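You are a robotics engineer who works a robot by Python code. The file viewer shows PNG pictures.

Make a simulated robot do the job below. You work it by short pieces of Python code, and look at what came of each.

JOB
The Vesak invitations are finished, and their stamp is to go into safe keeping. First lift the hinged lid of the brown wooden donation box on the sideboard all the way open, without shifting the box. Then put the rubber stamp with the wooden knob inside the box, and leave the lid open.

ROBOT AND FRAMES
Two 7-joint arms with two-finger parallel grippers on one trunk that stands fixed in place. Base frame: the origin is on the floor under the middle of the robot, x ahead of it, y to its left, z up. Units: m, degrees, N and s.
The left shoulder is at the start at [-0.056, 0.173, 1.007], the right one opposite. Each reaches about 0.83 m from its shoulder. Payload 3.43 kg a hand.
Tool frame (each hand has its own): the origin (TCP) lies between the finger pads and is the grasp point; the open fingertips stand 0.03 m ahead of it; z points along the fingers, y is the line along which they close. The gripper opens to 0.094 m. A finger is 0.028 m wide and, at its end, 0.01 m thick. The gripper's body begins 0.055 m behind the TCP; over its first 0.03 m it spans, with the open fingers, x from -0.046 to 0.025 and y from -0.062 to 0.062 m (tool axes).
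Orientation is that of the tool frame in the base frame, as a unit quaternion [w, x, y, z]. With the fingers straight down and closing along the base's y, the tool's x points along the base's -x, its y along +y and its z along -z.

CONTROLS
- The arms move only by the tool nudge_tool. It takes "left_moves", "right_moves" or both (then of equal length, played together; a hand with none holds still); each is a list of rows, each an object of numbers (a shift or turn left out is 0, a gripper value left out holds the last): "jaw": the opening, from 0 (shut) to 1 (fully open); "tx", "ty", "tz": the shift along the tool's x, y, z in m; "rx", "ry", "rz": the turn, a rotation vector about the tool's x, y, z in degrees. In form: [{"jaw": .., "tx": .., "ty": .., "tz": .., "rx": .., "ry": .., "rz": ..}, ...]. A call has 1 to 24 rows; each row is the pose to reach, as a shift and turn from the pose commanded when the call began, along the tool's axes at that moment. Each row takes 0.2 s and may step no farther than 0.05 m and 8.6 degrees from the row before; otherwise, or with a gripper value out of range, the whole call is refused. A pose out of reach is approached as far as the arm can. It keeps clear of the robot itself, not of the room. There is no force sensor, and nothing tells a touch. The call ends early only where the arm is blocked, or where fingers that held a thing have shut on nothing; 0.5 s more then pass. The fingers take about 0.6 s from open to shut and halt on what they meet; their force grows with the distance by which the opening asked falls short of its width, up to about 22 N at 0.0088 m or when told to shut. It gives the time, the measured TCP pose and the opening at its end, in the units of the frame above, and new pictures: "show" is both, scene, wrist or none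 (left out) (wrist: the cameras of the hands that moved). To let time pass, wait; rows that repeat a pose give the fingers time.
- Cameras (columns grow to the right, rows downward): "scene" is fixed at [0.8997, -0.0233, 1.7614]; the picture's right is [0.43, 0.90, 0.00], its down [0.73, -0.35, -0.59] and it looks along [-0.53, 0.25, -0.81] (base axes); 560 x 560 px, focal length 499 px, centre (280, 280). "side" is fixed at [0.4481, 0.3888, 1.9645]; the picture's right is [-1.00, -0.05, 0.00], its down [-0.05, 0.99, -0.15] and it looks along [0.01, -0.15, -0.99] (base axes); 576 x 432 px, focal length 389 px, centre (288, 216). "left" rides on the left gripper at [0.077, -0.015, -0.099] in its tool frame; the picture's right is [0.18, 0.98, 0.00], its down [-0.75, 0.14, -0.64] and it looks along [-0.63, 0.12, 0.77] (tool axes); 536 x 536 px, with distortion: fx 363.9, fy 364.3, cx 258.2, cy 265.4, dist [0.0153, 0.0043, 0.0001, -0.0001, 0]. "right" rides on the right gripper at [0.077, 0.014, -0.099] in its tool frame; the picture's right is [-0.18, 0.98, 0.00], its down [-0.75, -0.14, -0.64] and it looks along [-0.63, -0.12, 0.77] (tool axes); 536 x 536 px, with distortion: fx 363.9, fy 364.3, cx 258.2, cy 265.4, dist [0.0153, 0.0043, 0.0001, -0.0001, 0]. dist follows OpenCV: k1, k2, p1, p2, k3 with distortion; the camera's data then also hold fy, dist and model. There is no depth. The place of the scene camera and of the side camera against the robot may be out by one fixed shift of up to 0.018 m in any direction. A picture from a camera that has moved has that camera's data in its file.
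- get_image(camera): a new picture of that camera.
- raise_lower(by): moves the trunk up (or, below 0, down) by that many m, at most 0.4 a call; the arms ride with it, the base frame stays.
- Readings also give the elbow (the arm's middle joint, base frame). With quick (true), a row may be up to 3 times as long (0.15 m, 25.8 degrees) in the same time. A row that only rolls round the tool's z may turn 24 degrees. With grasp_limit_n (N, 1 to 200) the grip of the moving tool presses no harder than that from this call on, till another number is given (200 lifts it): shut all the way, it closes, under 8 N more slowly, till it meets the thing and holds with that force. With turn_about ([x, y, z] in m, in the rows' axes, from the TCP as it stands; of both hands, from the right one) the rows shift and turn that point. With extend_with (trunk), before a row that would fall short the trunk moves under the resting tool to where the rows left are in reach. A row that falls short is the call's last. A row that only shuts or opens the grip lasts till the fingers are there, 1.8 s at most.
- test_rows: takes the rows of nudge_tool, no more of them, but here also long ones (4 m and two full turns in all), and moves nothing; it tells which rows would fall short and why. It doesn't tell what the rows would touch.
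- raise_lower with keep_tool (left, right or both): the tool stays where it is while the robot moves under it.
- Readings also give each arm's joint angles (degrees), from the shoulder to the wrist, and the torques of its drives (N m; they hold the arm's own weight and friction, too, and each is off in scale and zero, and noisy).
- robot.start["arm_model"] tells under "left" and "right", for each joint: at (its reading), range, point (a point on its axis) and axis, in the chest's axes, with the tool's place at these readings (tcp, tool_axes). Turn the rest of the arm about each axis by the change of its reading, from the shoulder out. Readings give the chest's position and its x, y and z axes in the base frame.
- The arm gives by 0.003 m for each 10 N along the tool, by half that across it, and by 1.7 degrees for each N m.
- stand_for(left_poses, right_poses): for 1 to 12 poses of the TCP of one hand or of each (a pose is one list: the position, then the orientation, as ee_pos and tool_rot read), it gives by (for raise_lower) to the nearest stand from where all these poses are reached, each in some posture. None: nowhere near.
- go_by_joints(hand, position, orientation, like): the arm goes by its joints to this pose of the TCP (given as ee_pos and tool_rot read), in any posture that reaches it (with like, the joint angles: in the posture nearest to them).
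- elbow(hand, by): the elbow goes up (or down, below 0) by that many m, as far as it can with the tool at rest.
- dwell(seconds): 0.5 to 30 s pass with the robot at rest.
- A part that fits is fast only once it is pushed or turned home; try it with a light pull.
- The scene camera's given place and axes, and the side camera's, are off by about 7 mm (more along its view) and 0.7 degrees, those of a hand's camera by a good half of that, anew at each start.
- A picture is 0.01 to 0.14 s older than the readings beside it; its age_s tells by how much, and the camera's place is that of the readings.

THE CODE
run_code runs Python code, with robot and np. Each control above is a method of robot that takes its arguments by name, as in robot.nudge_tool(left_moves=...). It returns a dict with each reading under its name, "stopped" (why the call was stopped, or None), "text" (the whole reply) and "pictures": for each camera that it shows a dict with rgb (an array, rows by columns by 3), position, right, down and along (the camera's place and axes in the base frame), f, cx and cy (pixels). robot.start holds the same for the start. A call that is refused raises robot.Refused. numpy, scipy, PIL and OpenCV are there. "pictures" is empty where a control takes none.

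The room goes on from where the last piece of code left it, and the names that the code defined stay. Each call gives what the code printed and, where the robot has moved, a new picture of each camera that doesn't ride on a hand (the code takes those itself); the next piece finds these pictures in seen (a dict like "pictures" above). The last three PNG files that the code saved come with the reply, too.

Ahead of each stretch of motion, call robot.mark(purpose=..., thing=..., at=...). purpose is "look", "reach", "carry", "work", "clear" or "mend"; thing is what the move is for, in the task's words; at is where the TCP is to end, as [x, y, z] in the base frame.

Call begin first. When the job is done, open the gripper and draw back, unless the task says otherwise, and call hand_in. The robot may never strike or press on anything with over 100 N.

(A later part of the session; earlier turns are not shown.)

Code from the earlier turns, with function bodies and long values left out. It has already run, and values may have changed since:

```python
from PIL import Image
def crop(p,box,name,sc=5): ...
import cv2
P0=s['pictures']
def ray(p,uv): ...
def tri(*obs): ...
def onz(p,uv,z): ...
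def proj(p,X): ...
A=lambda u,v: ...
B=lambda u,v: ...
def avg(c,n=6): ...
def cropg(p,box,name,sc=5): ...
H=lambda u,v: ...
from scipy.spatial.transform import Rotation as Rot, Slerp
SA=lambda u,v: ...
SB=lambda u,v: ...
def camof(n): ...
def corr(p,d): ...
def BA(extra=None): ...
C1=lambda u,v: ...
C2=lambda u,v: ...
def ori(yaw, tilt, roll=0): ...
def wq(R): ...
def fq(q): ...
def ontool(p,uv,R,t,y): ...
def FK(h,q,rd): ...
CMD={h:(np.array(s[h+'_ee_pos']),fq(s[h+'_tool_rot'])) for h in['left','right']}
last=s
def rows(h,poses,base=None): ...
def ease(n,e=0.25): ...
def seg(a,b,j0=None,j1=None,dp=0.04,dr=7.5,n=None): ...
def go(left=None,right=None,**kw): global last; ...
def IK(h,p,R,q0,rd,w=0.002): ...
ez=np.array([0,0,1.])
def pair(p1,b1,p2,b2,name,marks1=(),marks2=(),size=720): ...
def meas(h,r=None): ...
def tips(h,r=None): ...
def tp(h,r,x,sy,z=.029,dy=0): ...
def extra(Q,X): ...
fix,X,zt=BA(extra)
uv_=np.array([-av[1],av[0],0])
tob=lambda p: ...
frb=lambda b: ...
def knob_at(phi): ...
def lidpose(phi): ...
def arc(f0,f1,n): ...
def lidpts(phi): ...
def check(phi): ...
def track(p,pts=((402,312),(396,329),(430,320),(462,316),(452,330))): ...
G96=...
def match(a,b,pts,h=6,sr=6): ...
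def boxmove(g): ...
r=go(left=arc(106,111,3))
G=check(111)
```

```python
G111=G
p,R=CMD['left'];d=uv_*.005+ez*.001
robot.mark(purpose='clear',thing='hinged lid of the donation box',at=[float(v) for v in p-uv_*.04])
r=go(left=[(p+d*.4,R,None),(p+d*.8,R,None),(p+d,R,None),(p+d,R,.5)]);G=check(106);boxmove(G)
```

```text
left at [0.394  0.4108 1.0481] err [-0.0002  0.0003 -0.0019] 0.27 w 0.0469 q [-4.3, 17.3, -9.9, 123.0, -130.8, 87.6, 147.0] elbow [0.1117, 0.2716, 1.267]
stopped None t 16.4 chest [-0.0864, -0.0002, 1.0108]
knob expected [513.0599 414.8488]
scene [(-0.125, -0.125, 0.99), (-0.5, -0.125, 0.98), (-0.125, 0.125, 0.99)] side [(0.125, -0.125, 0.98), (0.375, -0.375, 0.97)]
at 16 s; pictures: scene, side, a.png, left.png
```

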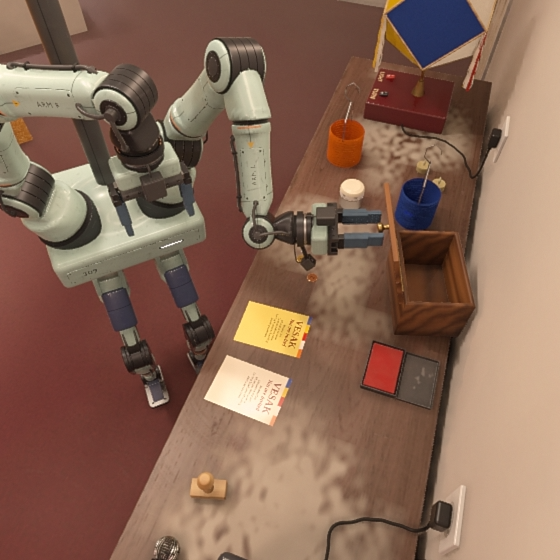

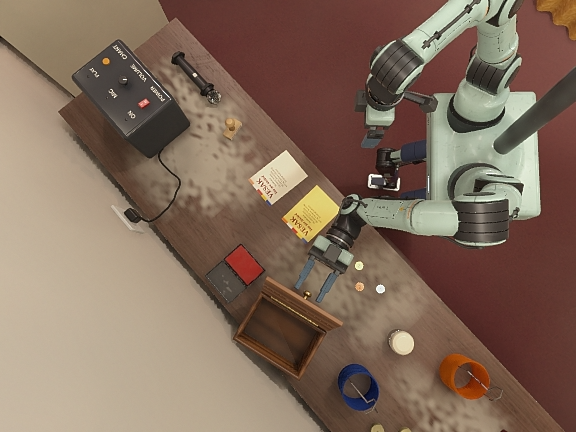

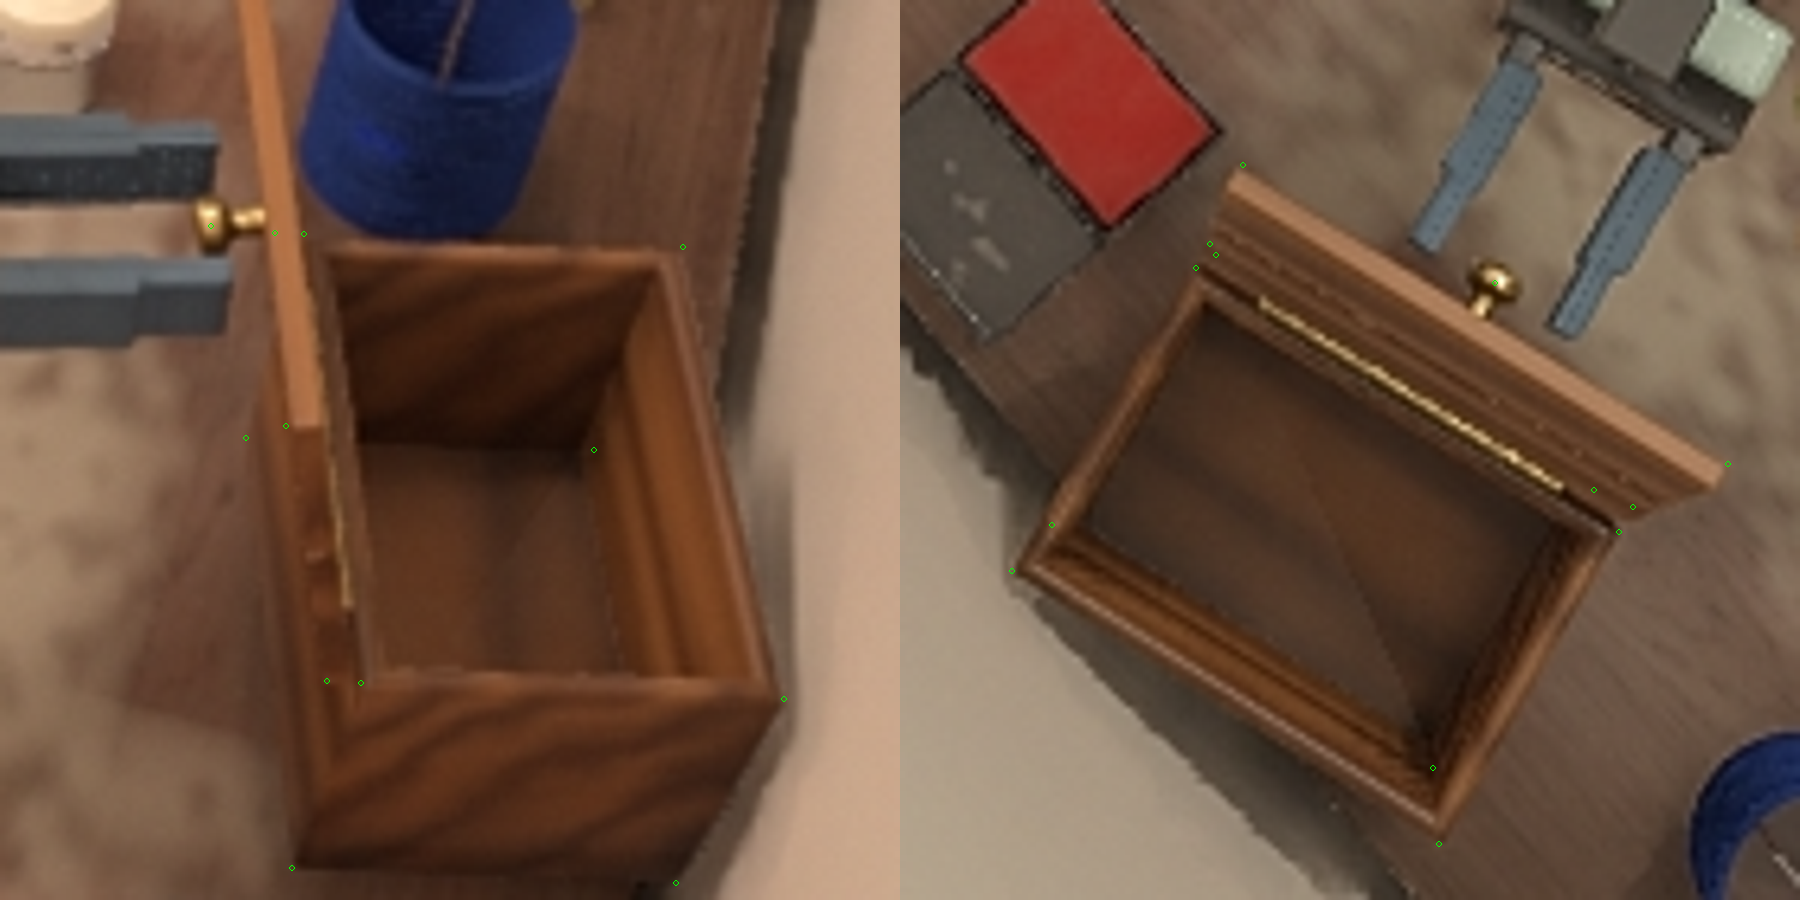

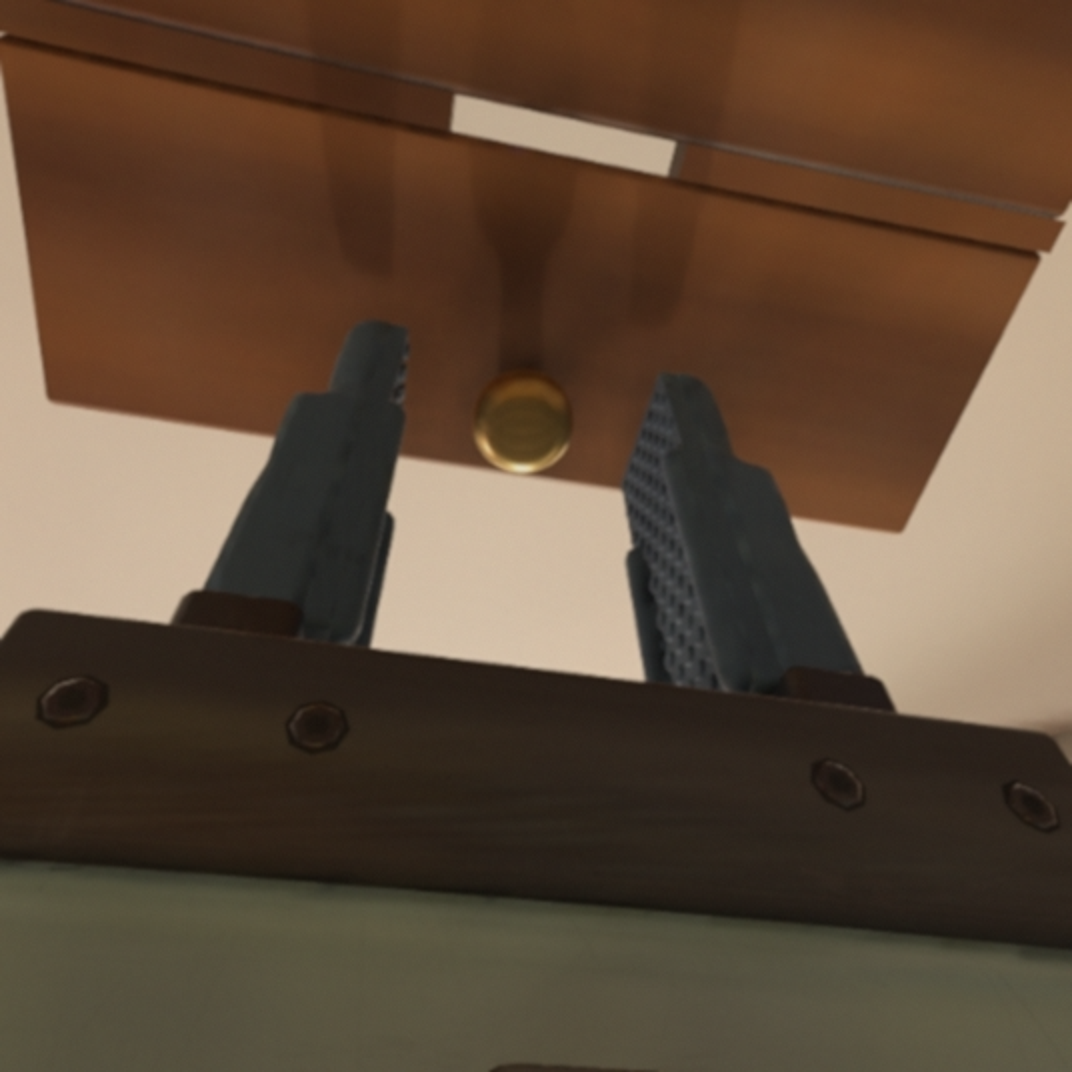

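```python
GO=G;RO=last
def boxpts(lo,hi,st=.008):
    ax=[np.linspace(l,h,max(2,int(np.ceil((h-l)/st))+1)) for l,h in zip(lo,hi)]
    P=np.array(np.meshgrid(*ax,indexing='ij')).reshape(3,-1).T
    return P[(np.isclose(P,lo)|np.isclose(P,hi)).any(1)]
def corners(lo,hi):return np.array([[x,y,z] for x in(lo[0],hi[0]) for y in(lo[1],hi[1]) for z in(lo[2],hi[2])])
p,R=meas('left')
cyl=lambda r,z:np.array([[r*np.cos(a),r*np.sin(a),z] for a in np.linspace(0,2*np.pi,16,endpoint=False)])
T=np.vstack([corners([-.025,-.047,-.105],[.025,.047,-.058]),corners([-.046,-.016,-.1],[-.025,.016,-.06]),cyl(.034,-.125),[[.077,-.015,-.099],[0,0,-.205]]])
ms=list(p+R.apply(T))+list(FK('left',last['left_joint angles'],last)[2])
pair(GO['scene'],(220,130,400,310),GO['side'],(280,160,430,310),'a.png',ms,ms,900)
q=np.array(last['left_joint angles'],float)
for e in [10,15,20,25,30,35,40,45]:
    q[3]=e;pts=FK('left',q,last)[2];print(e,np.linalg.norm(pts[5]-pts[1]))
SH={h:FK(h,last[h+'_joint angles'],last)[2][1] for h in['left','right']}
for t in [10,12,14,16,18]:
    pp=np.array([.469,.546,.90]);Rr=ori(35,t)
    print(t,np.linalg.norm(pp-Rr.apply([0,0,.205])-SH['left']),robot.stand_for(left_poses=[list(map(float,pp))+wq(Rr)])['text'])
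print('floor corner',tob(tri((GO['scene'],(345+585/6,190+449/6)),(GO['side'],(215+(1425-900)*140/900,250+745*140/900)))[0]))
print('inner rim',tob(onz(GO['side'],(215+(1038-900)*140/900,250+563*140/900),.942)),tob(onz(GO['side'],(215+(1432-900)*140/900,250+808*140/900),.942)),tob(onz(GO['side'],(215+(1205-900)*140/900,250+295*140/900),.942)))
```

```text
10 0.6238299676582953
15 0.6239731768444953
20 0.6229304521267972
25 0.6207037881793157
30 0.6172974442923906
35 0.6127179366801772
40 0.6069740267385653
45 0.6000767053055122
10 0.6162824297809898 by: None
12 0.609131971532567 by: None
14 0.6019954324132784 by: None
16 0.5948821643361424 by: None
18 0.5878018354728262 by: 0.0
floor corner [-0.089   0.1295  0.8332]
inner rim [0.0914 0.13   0.942 ] [-0.0893  0.1279  0.942 ] [0.0899 0.0073 0.942 ]
at 16 s; pictures: scene, side, a.png
```

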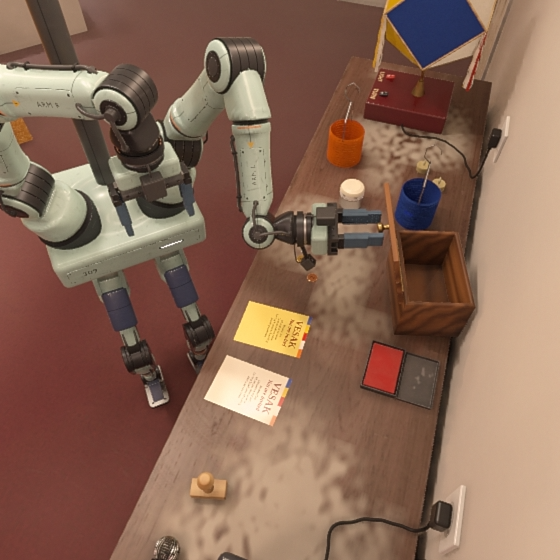

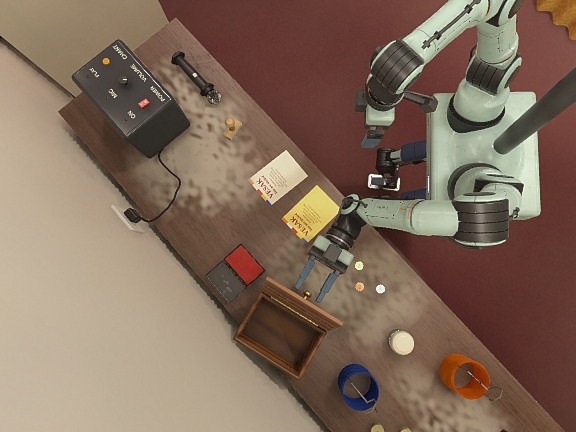

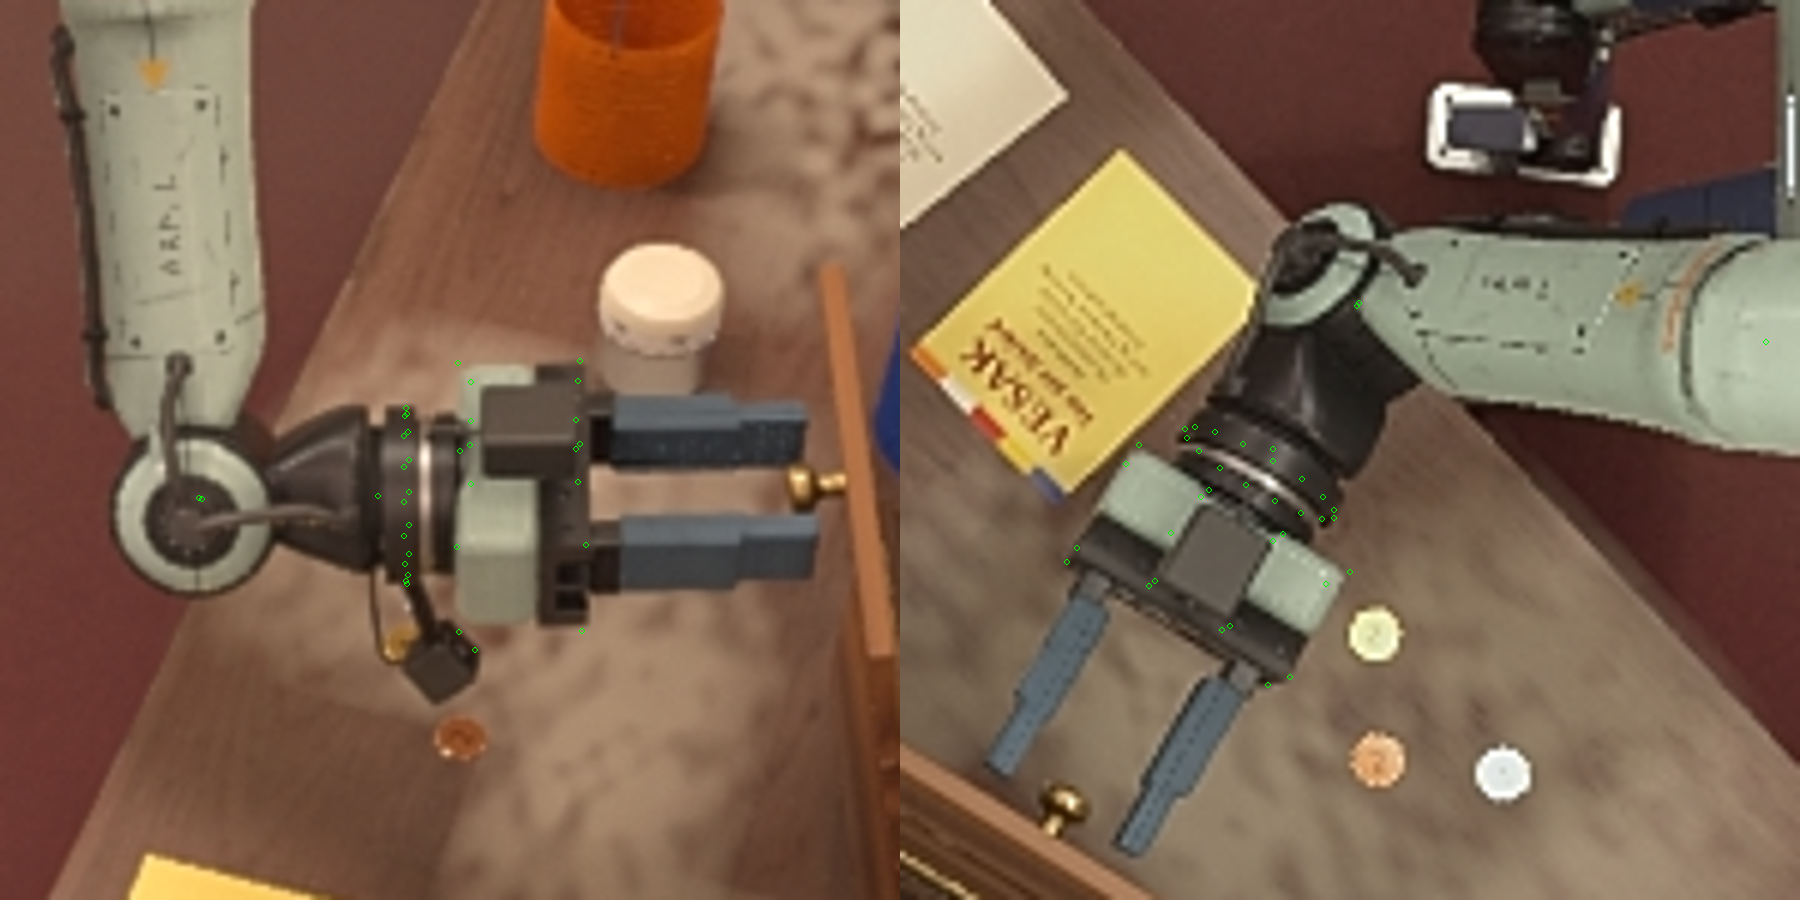

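```python
def sdbox(P,lo,hi):
    lo=np.array(lo);hi=np.array(hi);q=np.abs(P-(lo+hi)/2)-(hi-lo)/2
    return np.linalg.norm(np.maximum(q,0),axis=1)+np.minimum(q.max(1),0)
def sdseg(P,a,b):
    a=np.array(a);b=np.array(b);t=np.clip((P-a)@(b-a)/((b-a)@(b-a)),0,1);return np.linalg.norm(P-a-t[:,None]*(b-a),axis=1)
Rl105=Rot.from_euler('x',-105,degrees=True);hb=np.array([0,-.0025,.942])
def sdf(P):
    Bp=tob(P);Lp=Rl105.apply(Bp-hb)+hb
    return {'left':sdbox(Bp,[-.099,0,.82],[-.090,.138,.942]),'right':sdbox(Bp,[.090,0,.82],[.099,.138,.942]),
     'near':sdbox(Bp,[-.099,-.006,.82],[.099,.008,.942]),'far':sdbox(Bp,[-.099,.129,.82],[.099,.138,.942]),
     'lid':np.minimum(sdbox(Lp,[-.099,0,.942],[.099,.139,.95]),sdbox(Lp,[-.01,.11,.95],[.01,.13,.974])),
     'wall':(1.156-P[:,0]-P[:,1])/2**.5,'hook':sdseg(P,[.25,.68,.9],[.25,.68,1.04])-.025,'lantern':sdseg(P,[.255,.665,.8],[.255,.665,.9])-.055}
def handpts(w):
    parts={'body':(boxpts([-.025,-.046,-.104],[.025,.046,-.055]),0),'dark':(boxpts([-.046,-.016,-.097],[-.025,.016,-.058]),0),
      'fing':(np.vstack([boxpts([-.014,w/2,-.055],[.014,w/2+.015,.03]),boxpts([-.014,-w/2-.015,-.055],[.014,-w/2,.03])]),0),
      'cyl':(np.vstack([cyl(.035,z) for z in np.arange(-.18,-.1,.008)]),0),'wrist':(np.array([[0,0,-.205]]),.048),
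      'cam':(np.array([[.086,-.017,-.110]]),.020),'brk':(np.linspace([.03,0,-.127],[.08,-.015,-.122],8),.011)}
    return parts
def clear(p,R,w,q=None,stamp=None):
    out=[]
    parts={k:(p+R.apply(P),r) for k,(P,r) in HP.setdefault(w,None).items()}
    if q is not None:
        pts=FK('left',q,last)[2];parts['fore']=(np.linspace(pts[4],pts[5],20),.042)
    if stamp is not None:parts['stamp']=(p+R.apply(stamp),0)
    for k,(P,r) in parts.items():
        for n,d in sdf(P).items():out.append((round(float(d.min()-r),4),k,n))
    return sorted(out)
HP={w:handpts(w) for w in(.028,.045,.06)}
KS=np.array([.647,-.035,.883]);offs=np.array([0,0,.016]);yawS=-16.5
def wd(p,R):return float(np.linalg.norm(p-R.apply([0,0,.205])-SH['left']))
Rpark=(np.array([.22,-.28,1.17]),ori(-30,0))
for t in [34,36,38,40,42]:
    R=ori(yawS,t);p=KS-R.apply(offs)
    pl,Rl=CMD['left']
    txt=robot.test_rows(left_moves=rows('left',[(pl-uv_*.04,Rl,None),(p-R.apply([0,0,.07]),R,None),(p,R,None)]),right_moves=rows('right',[(*Rpark,None)]*3))['text']
    best=[]
    for yw in[-34,-28,-22,-16,-10]:
        for a0 in[-.02,-.01,0,.01,.02]:
            for u0 in[.06,.065,.07,.075,.08,.085,.09]:
                Rb=ori(yw,t);pb=frb([a0,u0,.891])-Rb.apply(offs);c=clear(pb,Rb,.045)
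                best.append((c[0][0],yw,a0,u0,round(wd(pb,Rb),3),c[:4]))
    best.sort(reverse=True)
    print(t,round(wd(p,R),3),txt);[print('   ',b) for b in best[:4]]
cropg(P0['right'],(215,280,275,340),'a.png',12)
```

```text
34 0.613 every row is in reach
    (0.0137, -22, 0, 0.075, 0.596, [(0.0137, 'body', 'far'), (0.0143, 'body', 'near'), (0.0146, 'fing', 'far'), (0.0174, 'body', 'left')])
    (0.0132, -28, 0, 0.07, 0.603, [(0.0132, 'body', 'far'), (0.0157, 'body', 'near'), (0.0209, 'body', 'left'), (0.0214, 'fing', 'far')])
    (0.0131, -28, 0.01, 0.07, 0.606, [(0.0131, 'cam', 'left'), (0.0132, 'body', 'far'), (0.0157, 'body', 'near'), (0.0214, 'fing', 'far')])
    (0.0128, -28, -0.01, 0.07, 0.601, [(0.0128, 'body', 'left'), (0.0132, 'body', 'far'), (0.0157, 'body', 'near'), (0.0214, 'fing', 'far')])
36 0.606 every row is in reach
    (0.0138, -22, 0, 0.075, 0.593, [(0.0138, 'body', 'far'), (0.014, 'body', 'near'), (0.0141, 'body', 'left'), (0.0146, 'fing', 'far')])
    (0.0132, -28, 0.01, 0.07, 0.604, [(0.0132, 'body', 'far'), (0.0146, 'cam', 'left'), (0.0157, 'body', 'near'), (0.0214, 'fing', 'far')])
    (0.0132, -28, 0, 0.07, 0.601, [(0.0132, 'body', 'far'), (0.0157, 'body', 'near'), (0.0178, 'body', 'left'), (0.0214, 'fing', 'far')])
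    (0.0119, -22, 0.01, 0.075, 0.596, [(0.0119, 'cam', 'left'), (0.0138, 'body', 'far'), (0.014, 'body', 'near'), (0.0146, 'fing', 'far')])
38 0.6 every row is in reach
    (0.0134, -22, 0.01, 0.075, 0.593, [(0.0134, 'body', 'near'), (0.0136, 'body', 'far'), (0.0136, 'cam', 'left'), (0.0146, 'fing', 'far')])
    (0.0132, -28, 0.01, 0.07, 0.602, [(0.0132, 'body', 'far'), (0.0157, 'body', 'near'), (0.0163, 'cam', 'left'), (0.0214, 'fing', 'far')])
    (0.0132, -28, 0, 0.07, 0.599, [(0.0132, 'body', 'far'), (0.0148, 'body', 'left'), (0.0157, 'body', 'near'), (0.0214, 'fing', 'far')])
    (0.0112, -34, 0.01, 0.06, 0.606, [(0.0112, 'body', 'near'), (0.0127, 'fing', 'near'), (0.016, 'body', 'far'), (0.0173, 'cam', 'left')])
40 0.594 every row is in reach
    (0.0132, -22, 0.01, 0.075, 0.59, [(0.0132, 'body', 'near'), (0.0136, 'body', 'far'), (0.0146, 'fing', 'far'), (0.0151, 'cam', 'left')])
    (0.0132, -28, 0.01, 0.07, 0.6, [(0.0132, 'body', 'far'), (0.0157, 'body', 'near'), (0.0178, 'cam', 'left'), (0.0189, 'body', 'left')])
    (0.0112, -28, 0, 0.07, 0.597, [(0.0112, 'body', 'left'), (0.0132, 'body', 'far'), (0.0157, 'body', 'near'), (0.0214, 'fing', 'far')])
    (0.0111, -34, 0.01, 0.06, 0.604, [(0.0111, 'body', 'near'), (0.0127, 'fing', 'near'), (0.0157, 'body', 'left'), (0.0158, 'body', 'far')])
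42 0.587 every row is in reach
    (0.0132, -28, 0.01, 0.07, 0.598, [(0.0132, 'body', 'far'), (0.0151, 'body', 'left'), (0.0156, 'body', 'near'), (0.0177, 'cyl', 'left')])
    (0.0122, -22, 0.01, 0.075, 0.588, [(0.0122, 'body', 'left'), (0.0126, 'body', 'near'), (0.0137, 'body', 'far'), (0.0146, 'fing', 'far')])
    (0.0112, -34, 0.01, 0.06, 0.603, [(0.0112, 'body', 'near'), (0.0125, 'body', 'left'), (0.0127, 'fing', 'near'), (0.0152, 'body', 'far')])
    (0.0107, -28, 0.01, 0.065, 0.593, [(0.0107, 'body', 'near'), (0.0151, 'body', 'left'), (0.0177, 'cyl', 'left'), (0.0182, 'body', 'far')])
at 16 s; pictures: scene, side, a.png
```

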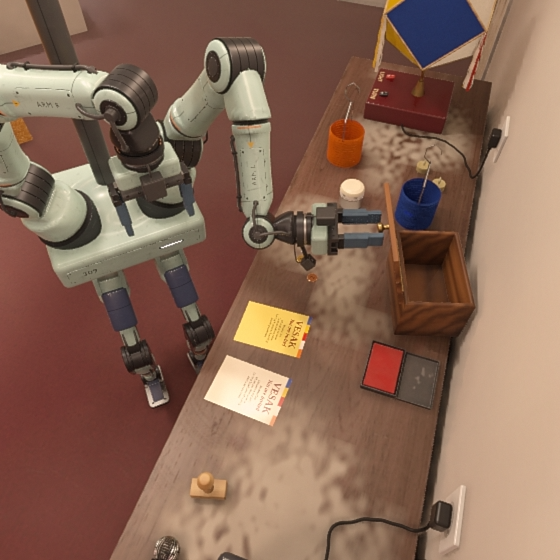

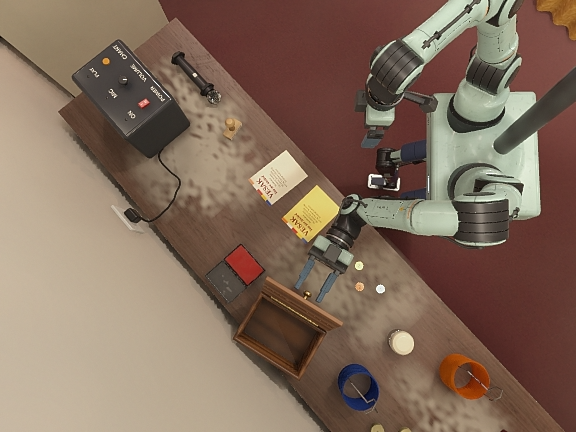

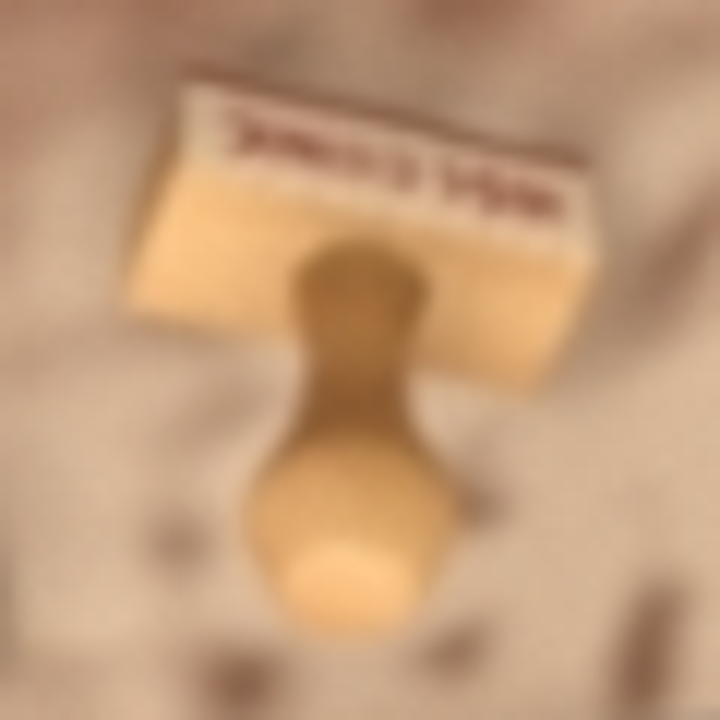

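```python
r0=fix(P0['right'],'right');sc=fix(P0['scene'],'scene');sd=fix(P0['side'],'side')
KS,e=tri((r0,(215+352/12,280+515/12)),(sc,C1(301,281)),(sd,C2(942,277)));print(KS,e)
TILT=36
Rs=ori(yawS,TILT);ps=KS-Rs.apply(offs);pres=ps-Rs.apply([0,0,.065])
def bez(P,t):
    P=[np.array(p,float) for p in P]
    while len(P)>1:P=[a*(1-t)+b*t for a,b in zip(P[:-1],P[1:])]
    return P[0]
def retime(fn,n=None,dp=.04,dr=7.5,e=.2):
    ts=np.linspace(0,1,301);po=[fn(t) for t in ts]
    ds=[max(np.linalg.norm(b[0]-a[0])/dp,np.degrees((a[1].inv()*b[1]).magnitude())/dr,1e-6) for a,b in zip(po[:-1],po[1:])]
    S=np.r_[0,np.cumsum(ds)]
    if n is None:
        n=1
        while np.diff(np.r_[0,ease(n,e)]).max()*S[-1]>1:n+=1
    return [fn(float(min(1,np.interp(v*S[-1],S,ts)))) for v in ease(n,e)]
sm=lambda t,a=0,b=1:(lambda x:x*x*(3-2*x))(float(np.clip((t-a)/(b-a),0,1)))
pl,Rl=CMD['left'];sl=Slerp([0,1],Rot.concatenate([Rl,Rs]))
pathL=retime(lambda t:(bez([pl,pl-uv_*.12,pres+[-.05,.10,.07],pres],t),sl(sm(t,.03,1)),.5+.15*sm(t,.3,1)))
n=len(pathL);pathR=seg(CMD['right'],Rpark,n=12);pathR+= [pathR[-1]]*(n-12)
print(n,robot.test_rows(left_moves=rows('left',pathL),right_moves=rows('right',pathR))['text'])
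qL=last['left_joint angles'];qR=last['right_joint angles']
def armline(h,q):
    p,R,pts,_=FK(h,q,last);nodes=[pts[1],pts[3],pts[4],pts[5],p+R.apply([0,0,.03])]
    return np.vstack([np.linspace(a,b,12) for a,b in zip(nodes[:-1],nodes[1:])]),pts
for a,b in zip(pathL,pathR):
    qL,e1=IK('left',a[0],a[1],qL,last);qR,e2=IK('right',b[0],b[1],qR,last)
    la,pa=armline('left',qL);lb,pb=armline('right',qR)
    print(a[0],qL.round(),pa[3],round(np.linalg.norm(la[:,None]-lb[None],axis=2).min(),3),clear(a[0],a[1],.045,qL)[0])
print(qR.round(),pb[3])
```

```text
[ 0.6473 -0.0352  0.8842] [0.0006, 0.0002, 0.0008]
17 every row is in reach
[0.3894 0.3996 1.0499] [  -5.   17.   -9.  124. -130.   89.  147.] [0.1097 0.2695 1.2678] 0.202 (0.0116, 'fing', 'lid')
[0.3849 0.3765 1.0491] [  -7.   17.   -8.  126. -128.   91.  146.] [0.1086 0.2645 1.2703] 0.204 (0.0227, 'fing', 'lid')
[0.3876 0.3415 1.0469] [ -10.   16.   -5.  128. -126.   91.  143.] [0.1049 0.2581 1.2747] 0.208 (0.0487, 'fing', 'lid')
[0.3978 0.3061 1.0435] [ -13.   15.   -3.  129. -124.   87.  139.] [0.1001 0.2532 1.279 ] 0.213 (0.0721, 'fing', 'lid')
[0.4104 0.2761 1.0399] [ -14.   15.   -1.  128. -123.   81.  133.] [0.0963 0.2501 1.282 ] 0.224 (0.0978, 'fing', 'lid')
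[0.4244 0.2485 1.036 ] [ -16.   14.    1.  127. -121.   75.  128.] [0.0941 0.2479 1.2839] 0.242 (0.1262, 'fing', 'lid')
[0.4393 0.2223 1.0317] [ -16.   15.    2.  124. -119.   68.  123.] [0.094  0.2458 1.2845] 0.264 (0.1416, 'fing', 'lid')
[0.455  0.1967 1.027 ] [ -16.   15.    3.  121. -117.   61.  116.] [0.0965 0.2434 1.2837] 0.29 (0.1619, 'fing', 'lid')
[0.4715 0.1714 1.0218] [ -16.   16.    5.  117. -113.   54.  109.] [0.1021 0.2403 1.2813] 0.32 (0.187, 'fing', 'lid')
[0.4887 0.1461 1.016 ] [ -16.   18.    6.  112. -107.   47.  100.] [0.1114 0.2363 1.2767] 0.347 (0.2157, 'fing', 'lid')
[0.5067 0.1202 1.0093] [-15.  21.   7. 105. -99.  41.  89.] [0.1247 0.2313 1.2691] 0.347 (0.2447, 'body', 'lid')
[0.5259 0.0932 1.0015] [-13.  25.  10.  98. -88.  37.  75.] [0.1431 0.2265 1.2565] 0.347 (0.2654, 'body', 'lid')
[0.5466 0.0641 0.9918] [-10.  31.  16.  89. -76.  36.  58.] [0.1677 0.2224 1.2355] 0.347 (0.285, 'fore', 'lid')
[0.5682 0.033  0.9795] [ -7.  38.  23.  78. -67.  40.  43.] [0.1963 0.2141 1.2054] 0.347 (0.271, 'fore', 'lid')
[0.5862 0.0056 0.9663] [ -7.  46.  27.  68. -62.  43.  34.] [0.2189 0.1982 1.1758] 0.347 (0.2647, 'fore', 'lid')
[ 0.5969 -0.0126  0.9558] [ -8.  51.  28.  61. -61.  45.  30.] [0.2307 0.1825 1.1566] 0.347 (0.2677, 'fore', 'lid')
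[ 0.6017 -0.0216  0.9498] [ -9.  53.  28.  58. -61.  46.  29.] [0.2353 0.1735 1.1478] 0.347 (0.2717, 'fore', 'lid')
[-37. -18. -18.  95. -27. 100.  43.] [-0.0636 -0.3288  1.2913]
at 16 s; pictures: scene, side
```

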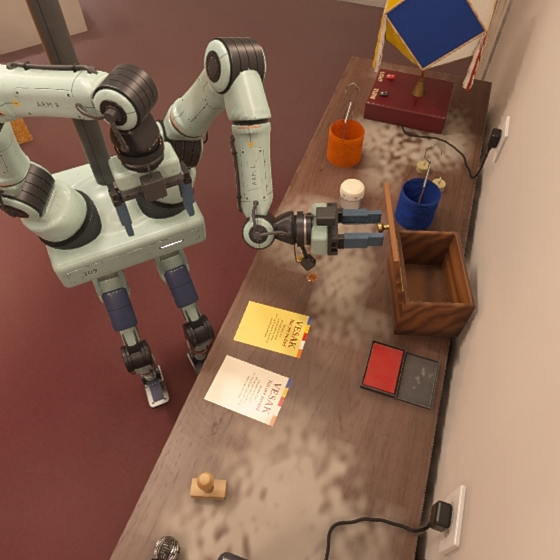

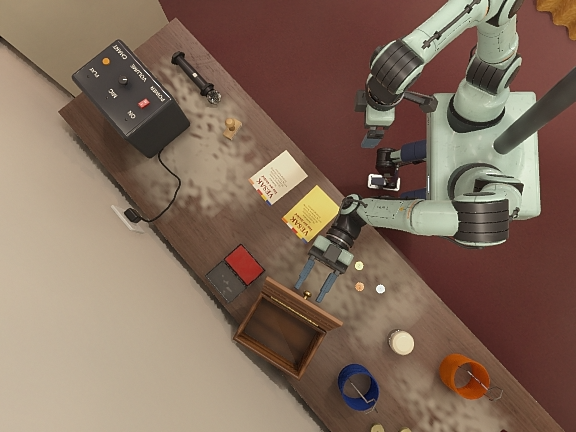

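```python
Rpark=(np.array([.24,-.21,1.1706]),CMD['right'][1])
pathR=seg(CMD['right'],Rpark,n=11);pathR+=[pathR[-1]]*(n-11)
t=robot.test_rows(left_moves=rows('left',pathL+[(ps,Rs,None)]),right_moves=rows('right',pathR+[pathR[-1]]))['text'];print(t)
if t.startswith('every'):
    robot.mark(purpose='reach',thing='rubber stamp with the wooden knob',at=[float(v) for v in ps])
    r=go(left=pathL,right=pathR)
    G={c:fix(robot.get_image(camera=c)['pictures'][c],c) for c in['scene','side','left']};GS=G;boxmove(G)
    Image.fromarray(G['left']['rgb']).resize((1072,1072),Image.BICUBIC).save('left.png')
    print(2*proj(G['left'],KS),2*proj(G['left'],X['stamptop']))
```

```text
every row is in reach
left at [ 0.6014 -0.021   0.9501] err [-0.0003  0.0006  0.0003] 0.29 w 0.0622 q [-11.4, 52.0, 23.1, 58.3, -56.7, 44.6, 27.9] elbow [0.2338, 0.1672, 1.1525]
right at [ 0.2403 -0.209   1.1702] err [ 0.0003  0.001  -0.0004] 0.0 w 0.0941 q [-37.8, -11.5, -11.2, 94.4, -23.9, 97.9, 22.4] elbow [-0.0376, -0.3071, 1.302]
stopped None t 20.6 chest [-0.0864, -0.0002, 1.0108]
scene [(-0.125, -0.125, 0.99), (-0.5, -0.25, 0.98), (-0.125, 0.125, 0.99)] side [(0.125, -0.125, 0.99), (0.375, -0.375, 0.97)]
[522.8661 309.0495] [518.0701 351.0648]
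at 21 s; pictures: scene, side, left.png
```

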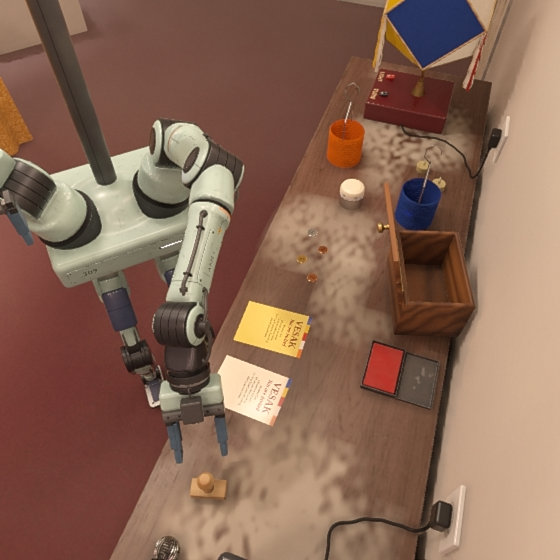

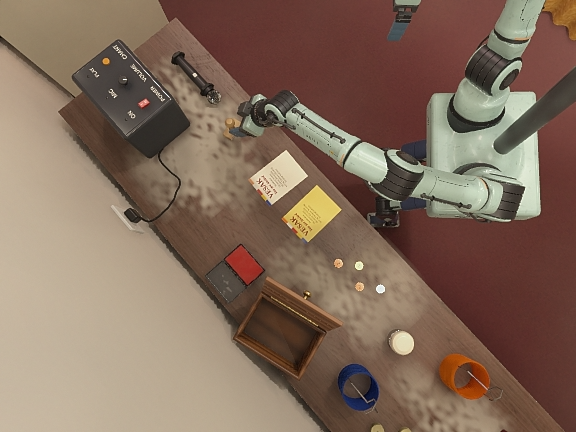

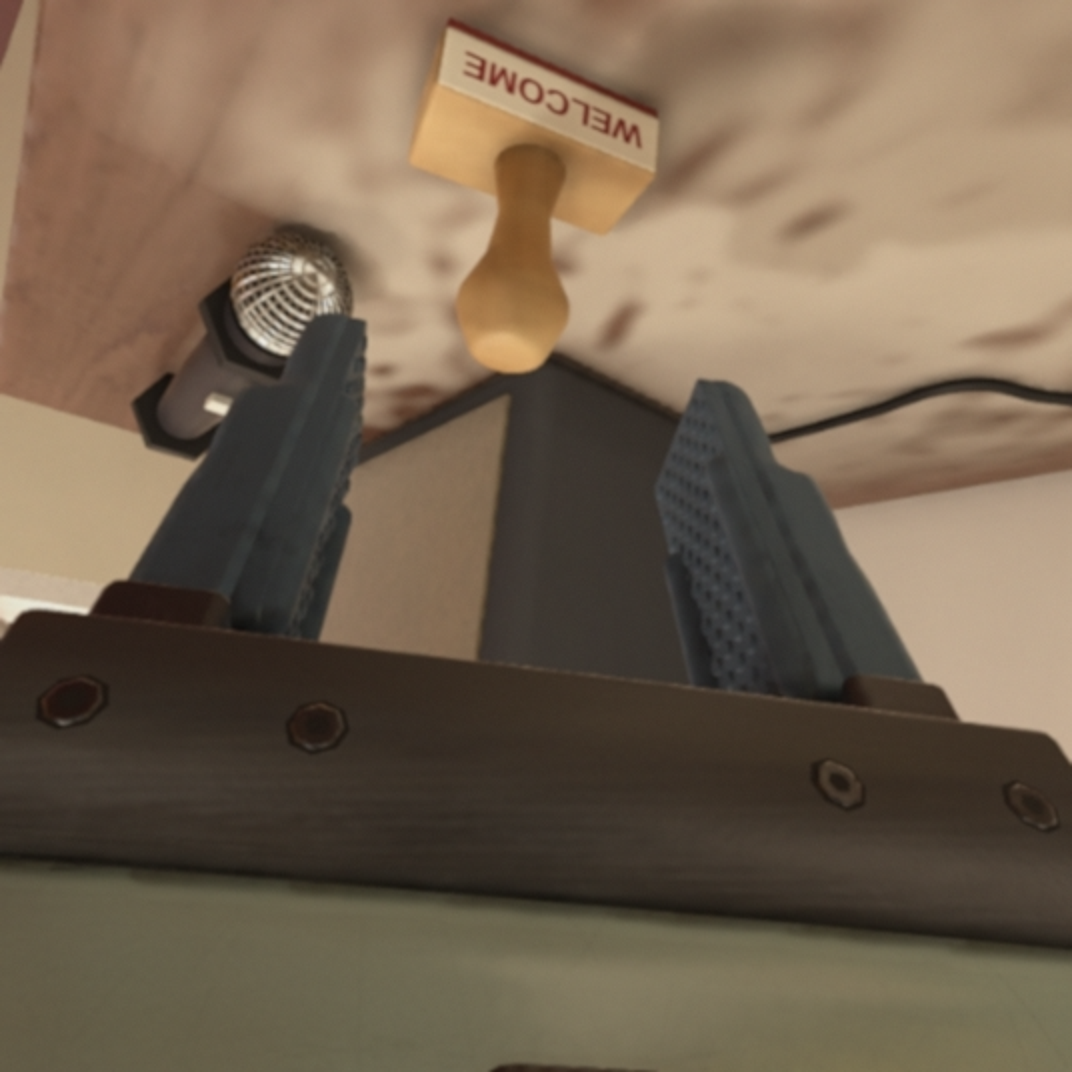

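```python
gl=GS['left']
K2,e=tri((gl,H(513,307)),(gl,H(513,307)),(gl,H(513,307)),(gl,H(513,307)),(sc,C1(301,281)),(sd,C2(942,277)));print(K2,e)
o,d=ray(gl,H(513,307));KS=o+d*((K2-o)@d);print(KS,'dia',113/2/364*((KS-o)@gl['along']))
print('base corners',[onz(gl,H(*c),zt) for c in[(450,18),(659,112)]])
print([tri((gl,H(*a)),(sc,C1(*b))) for a,b in[((408,163),(176,397)),((606,235),(460,413)),((438,82),(194,256)),((657,172),(470,270))]])
ps=KS-Rs.apply(offs)
path=seg(CMD['left'],(ps,Rs),.65,.55,n=5)
t=robot.test_rows(left_moves=rows('left',path))['text'];print(t,wd(ps,Rs))
if t.startswith('every'):
    robot.mark(purpose='reach',thing='rubber stamp with the wooden knob',at=[float(v) for v in ps])
    r=go(left=path,show='wrist');g=fix(r['pictures']['left'],'left')
    Image.fromarray(g['rgb']).resize((1072,1072),Image.BICUBIC).save('left.png');print(2*proj(g,KS));GS2=g
```

```text
[ 0.6472 -0.037   0.8838] [0.0007, 0.0007, 0.0007, 0.0007, 0.0021, 0.0009]
[ 0.6471 -0.0377  0.8838] dia 0.0289123019071229
base corners [array([ 0.6216, -0.057 ,  0.8205]), array([ 0.651 , -0.0047,  0.8205])]
[(array([ 0.6455, -0.0701,  0.8414]), [0.0014, 0.0014]), (array([ 0.6756, -0.0162,  0.8409]), [0.0018, 0.0018]), (array([ 0.6197, -0.0559,  0.8417]), [0.0008, 0.0008]), (array([ 0.6492, -0.0026,  0.8415]), [0.0014, 0.0014])]
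every row is in reach 0.6073940785695219
left at [ 0.6365 -0.0338  0.8971] err [-0.0016  0.0013  0.0003] 0.32 w 0.0522 q [-12.6, 65.4, 23.5, 40.8, -55.5, 45.2, 20.6] elbow [0.2554, 0.1322, 1.0915]
stopped None t 22.2 chest [-0.0865, -0.0001, 1.0108]
[526.1381 444.2798]
at 22 s; pictures: scene, side, left.png
```

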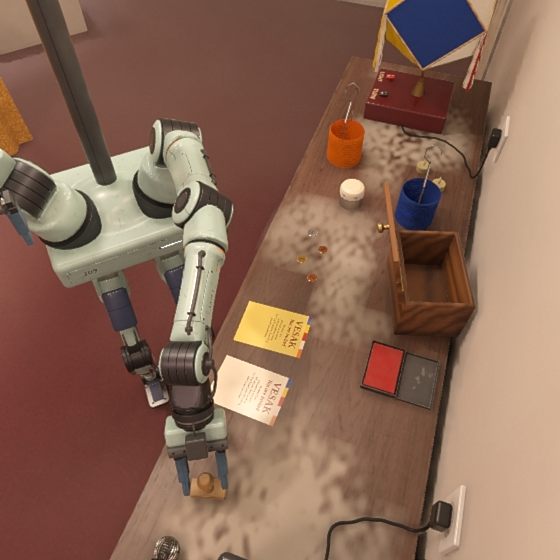

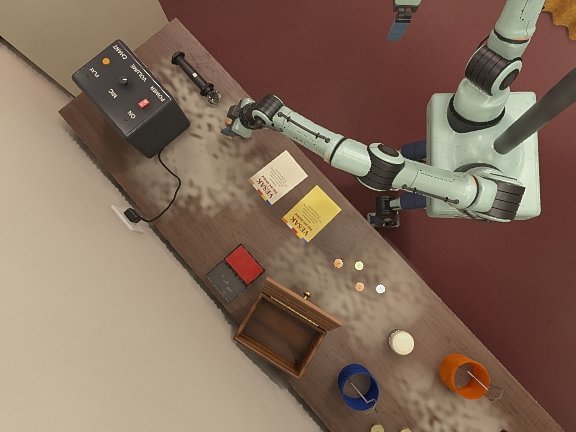

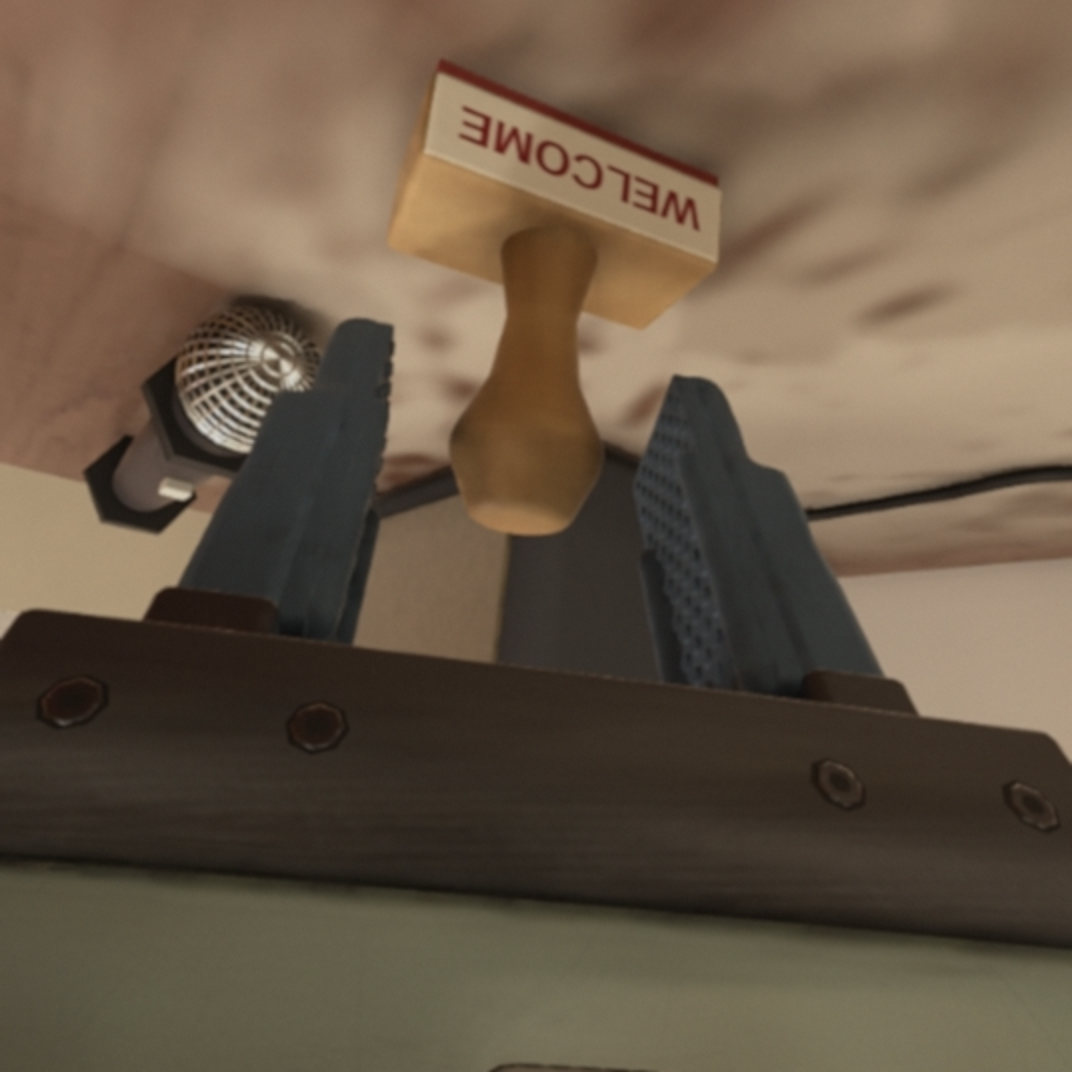

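```python
r=go(left=[(*CMD['left'],0.0)],grasp_limit_n=12,show='wrist');GG=fix(r['pictures']['left'],'left');RG=r
Image.fromarray(GG['rgb']).resize((1072,1072),Image.BICUBIC).save('left.png')
pm,Rm=meas('left');offm=Rm.inv().apply(KS-pm);print(offm)
Rst=Rot.from_euler('z',60.9,degrees=True)
STAMP=Rm.inv().apply(np.array([KS[0],KS[1],zt])+Rst.apply(boxpts([-.031,-.015,0],[.031,.015,.021]))-pm)
```

```text
left at [ 0.6365 -0.0339  0.8971] err [-0.0016  0.0012  0.0003] 0.32 w 0.0282 q [-12.6, 65.3, 23.4, 41.0, -55.5, 45.1, 20.7] elbow [0.2545, 0.1344, 1.089]
stopped None t 23.6 chest [-0.0864, -0.0002, 1.0108]
[-0.0013 -0.0006  0.0173]
at 24 s; pictures: scene, side, left.png
```

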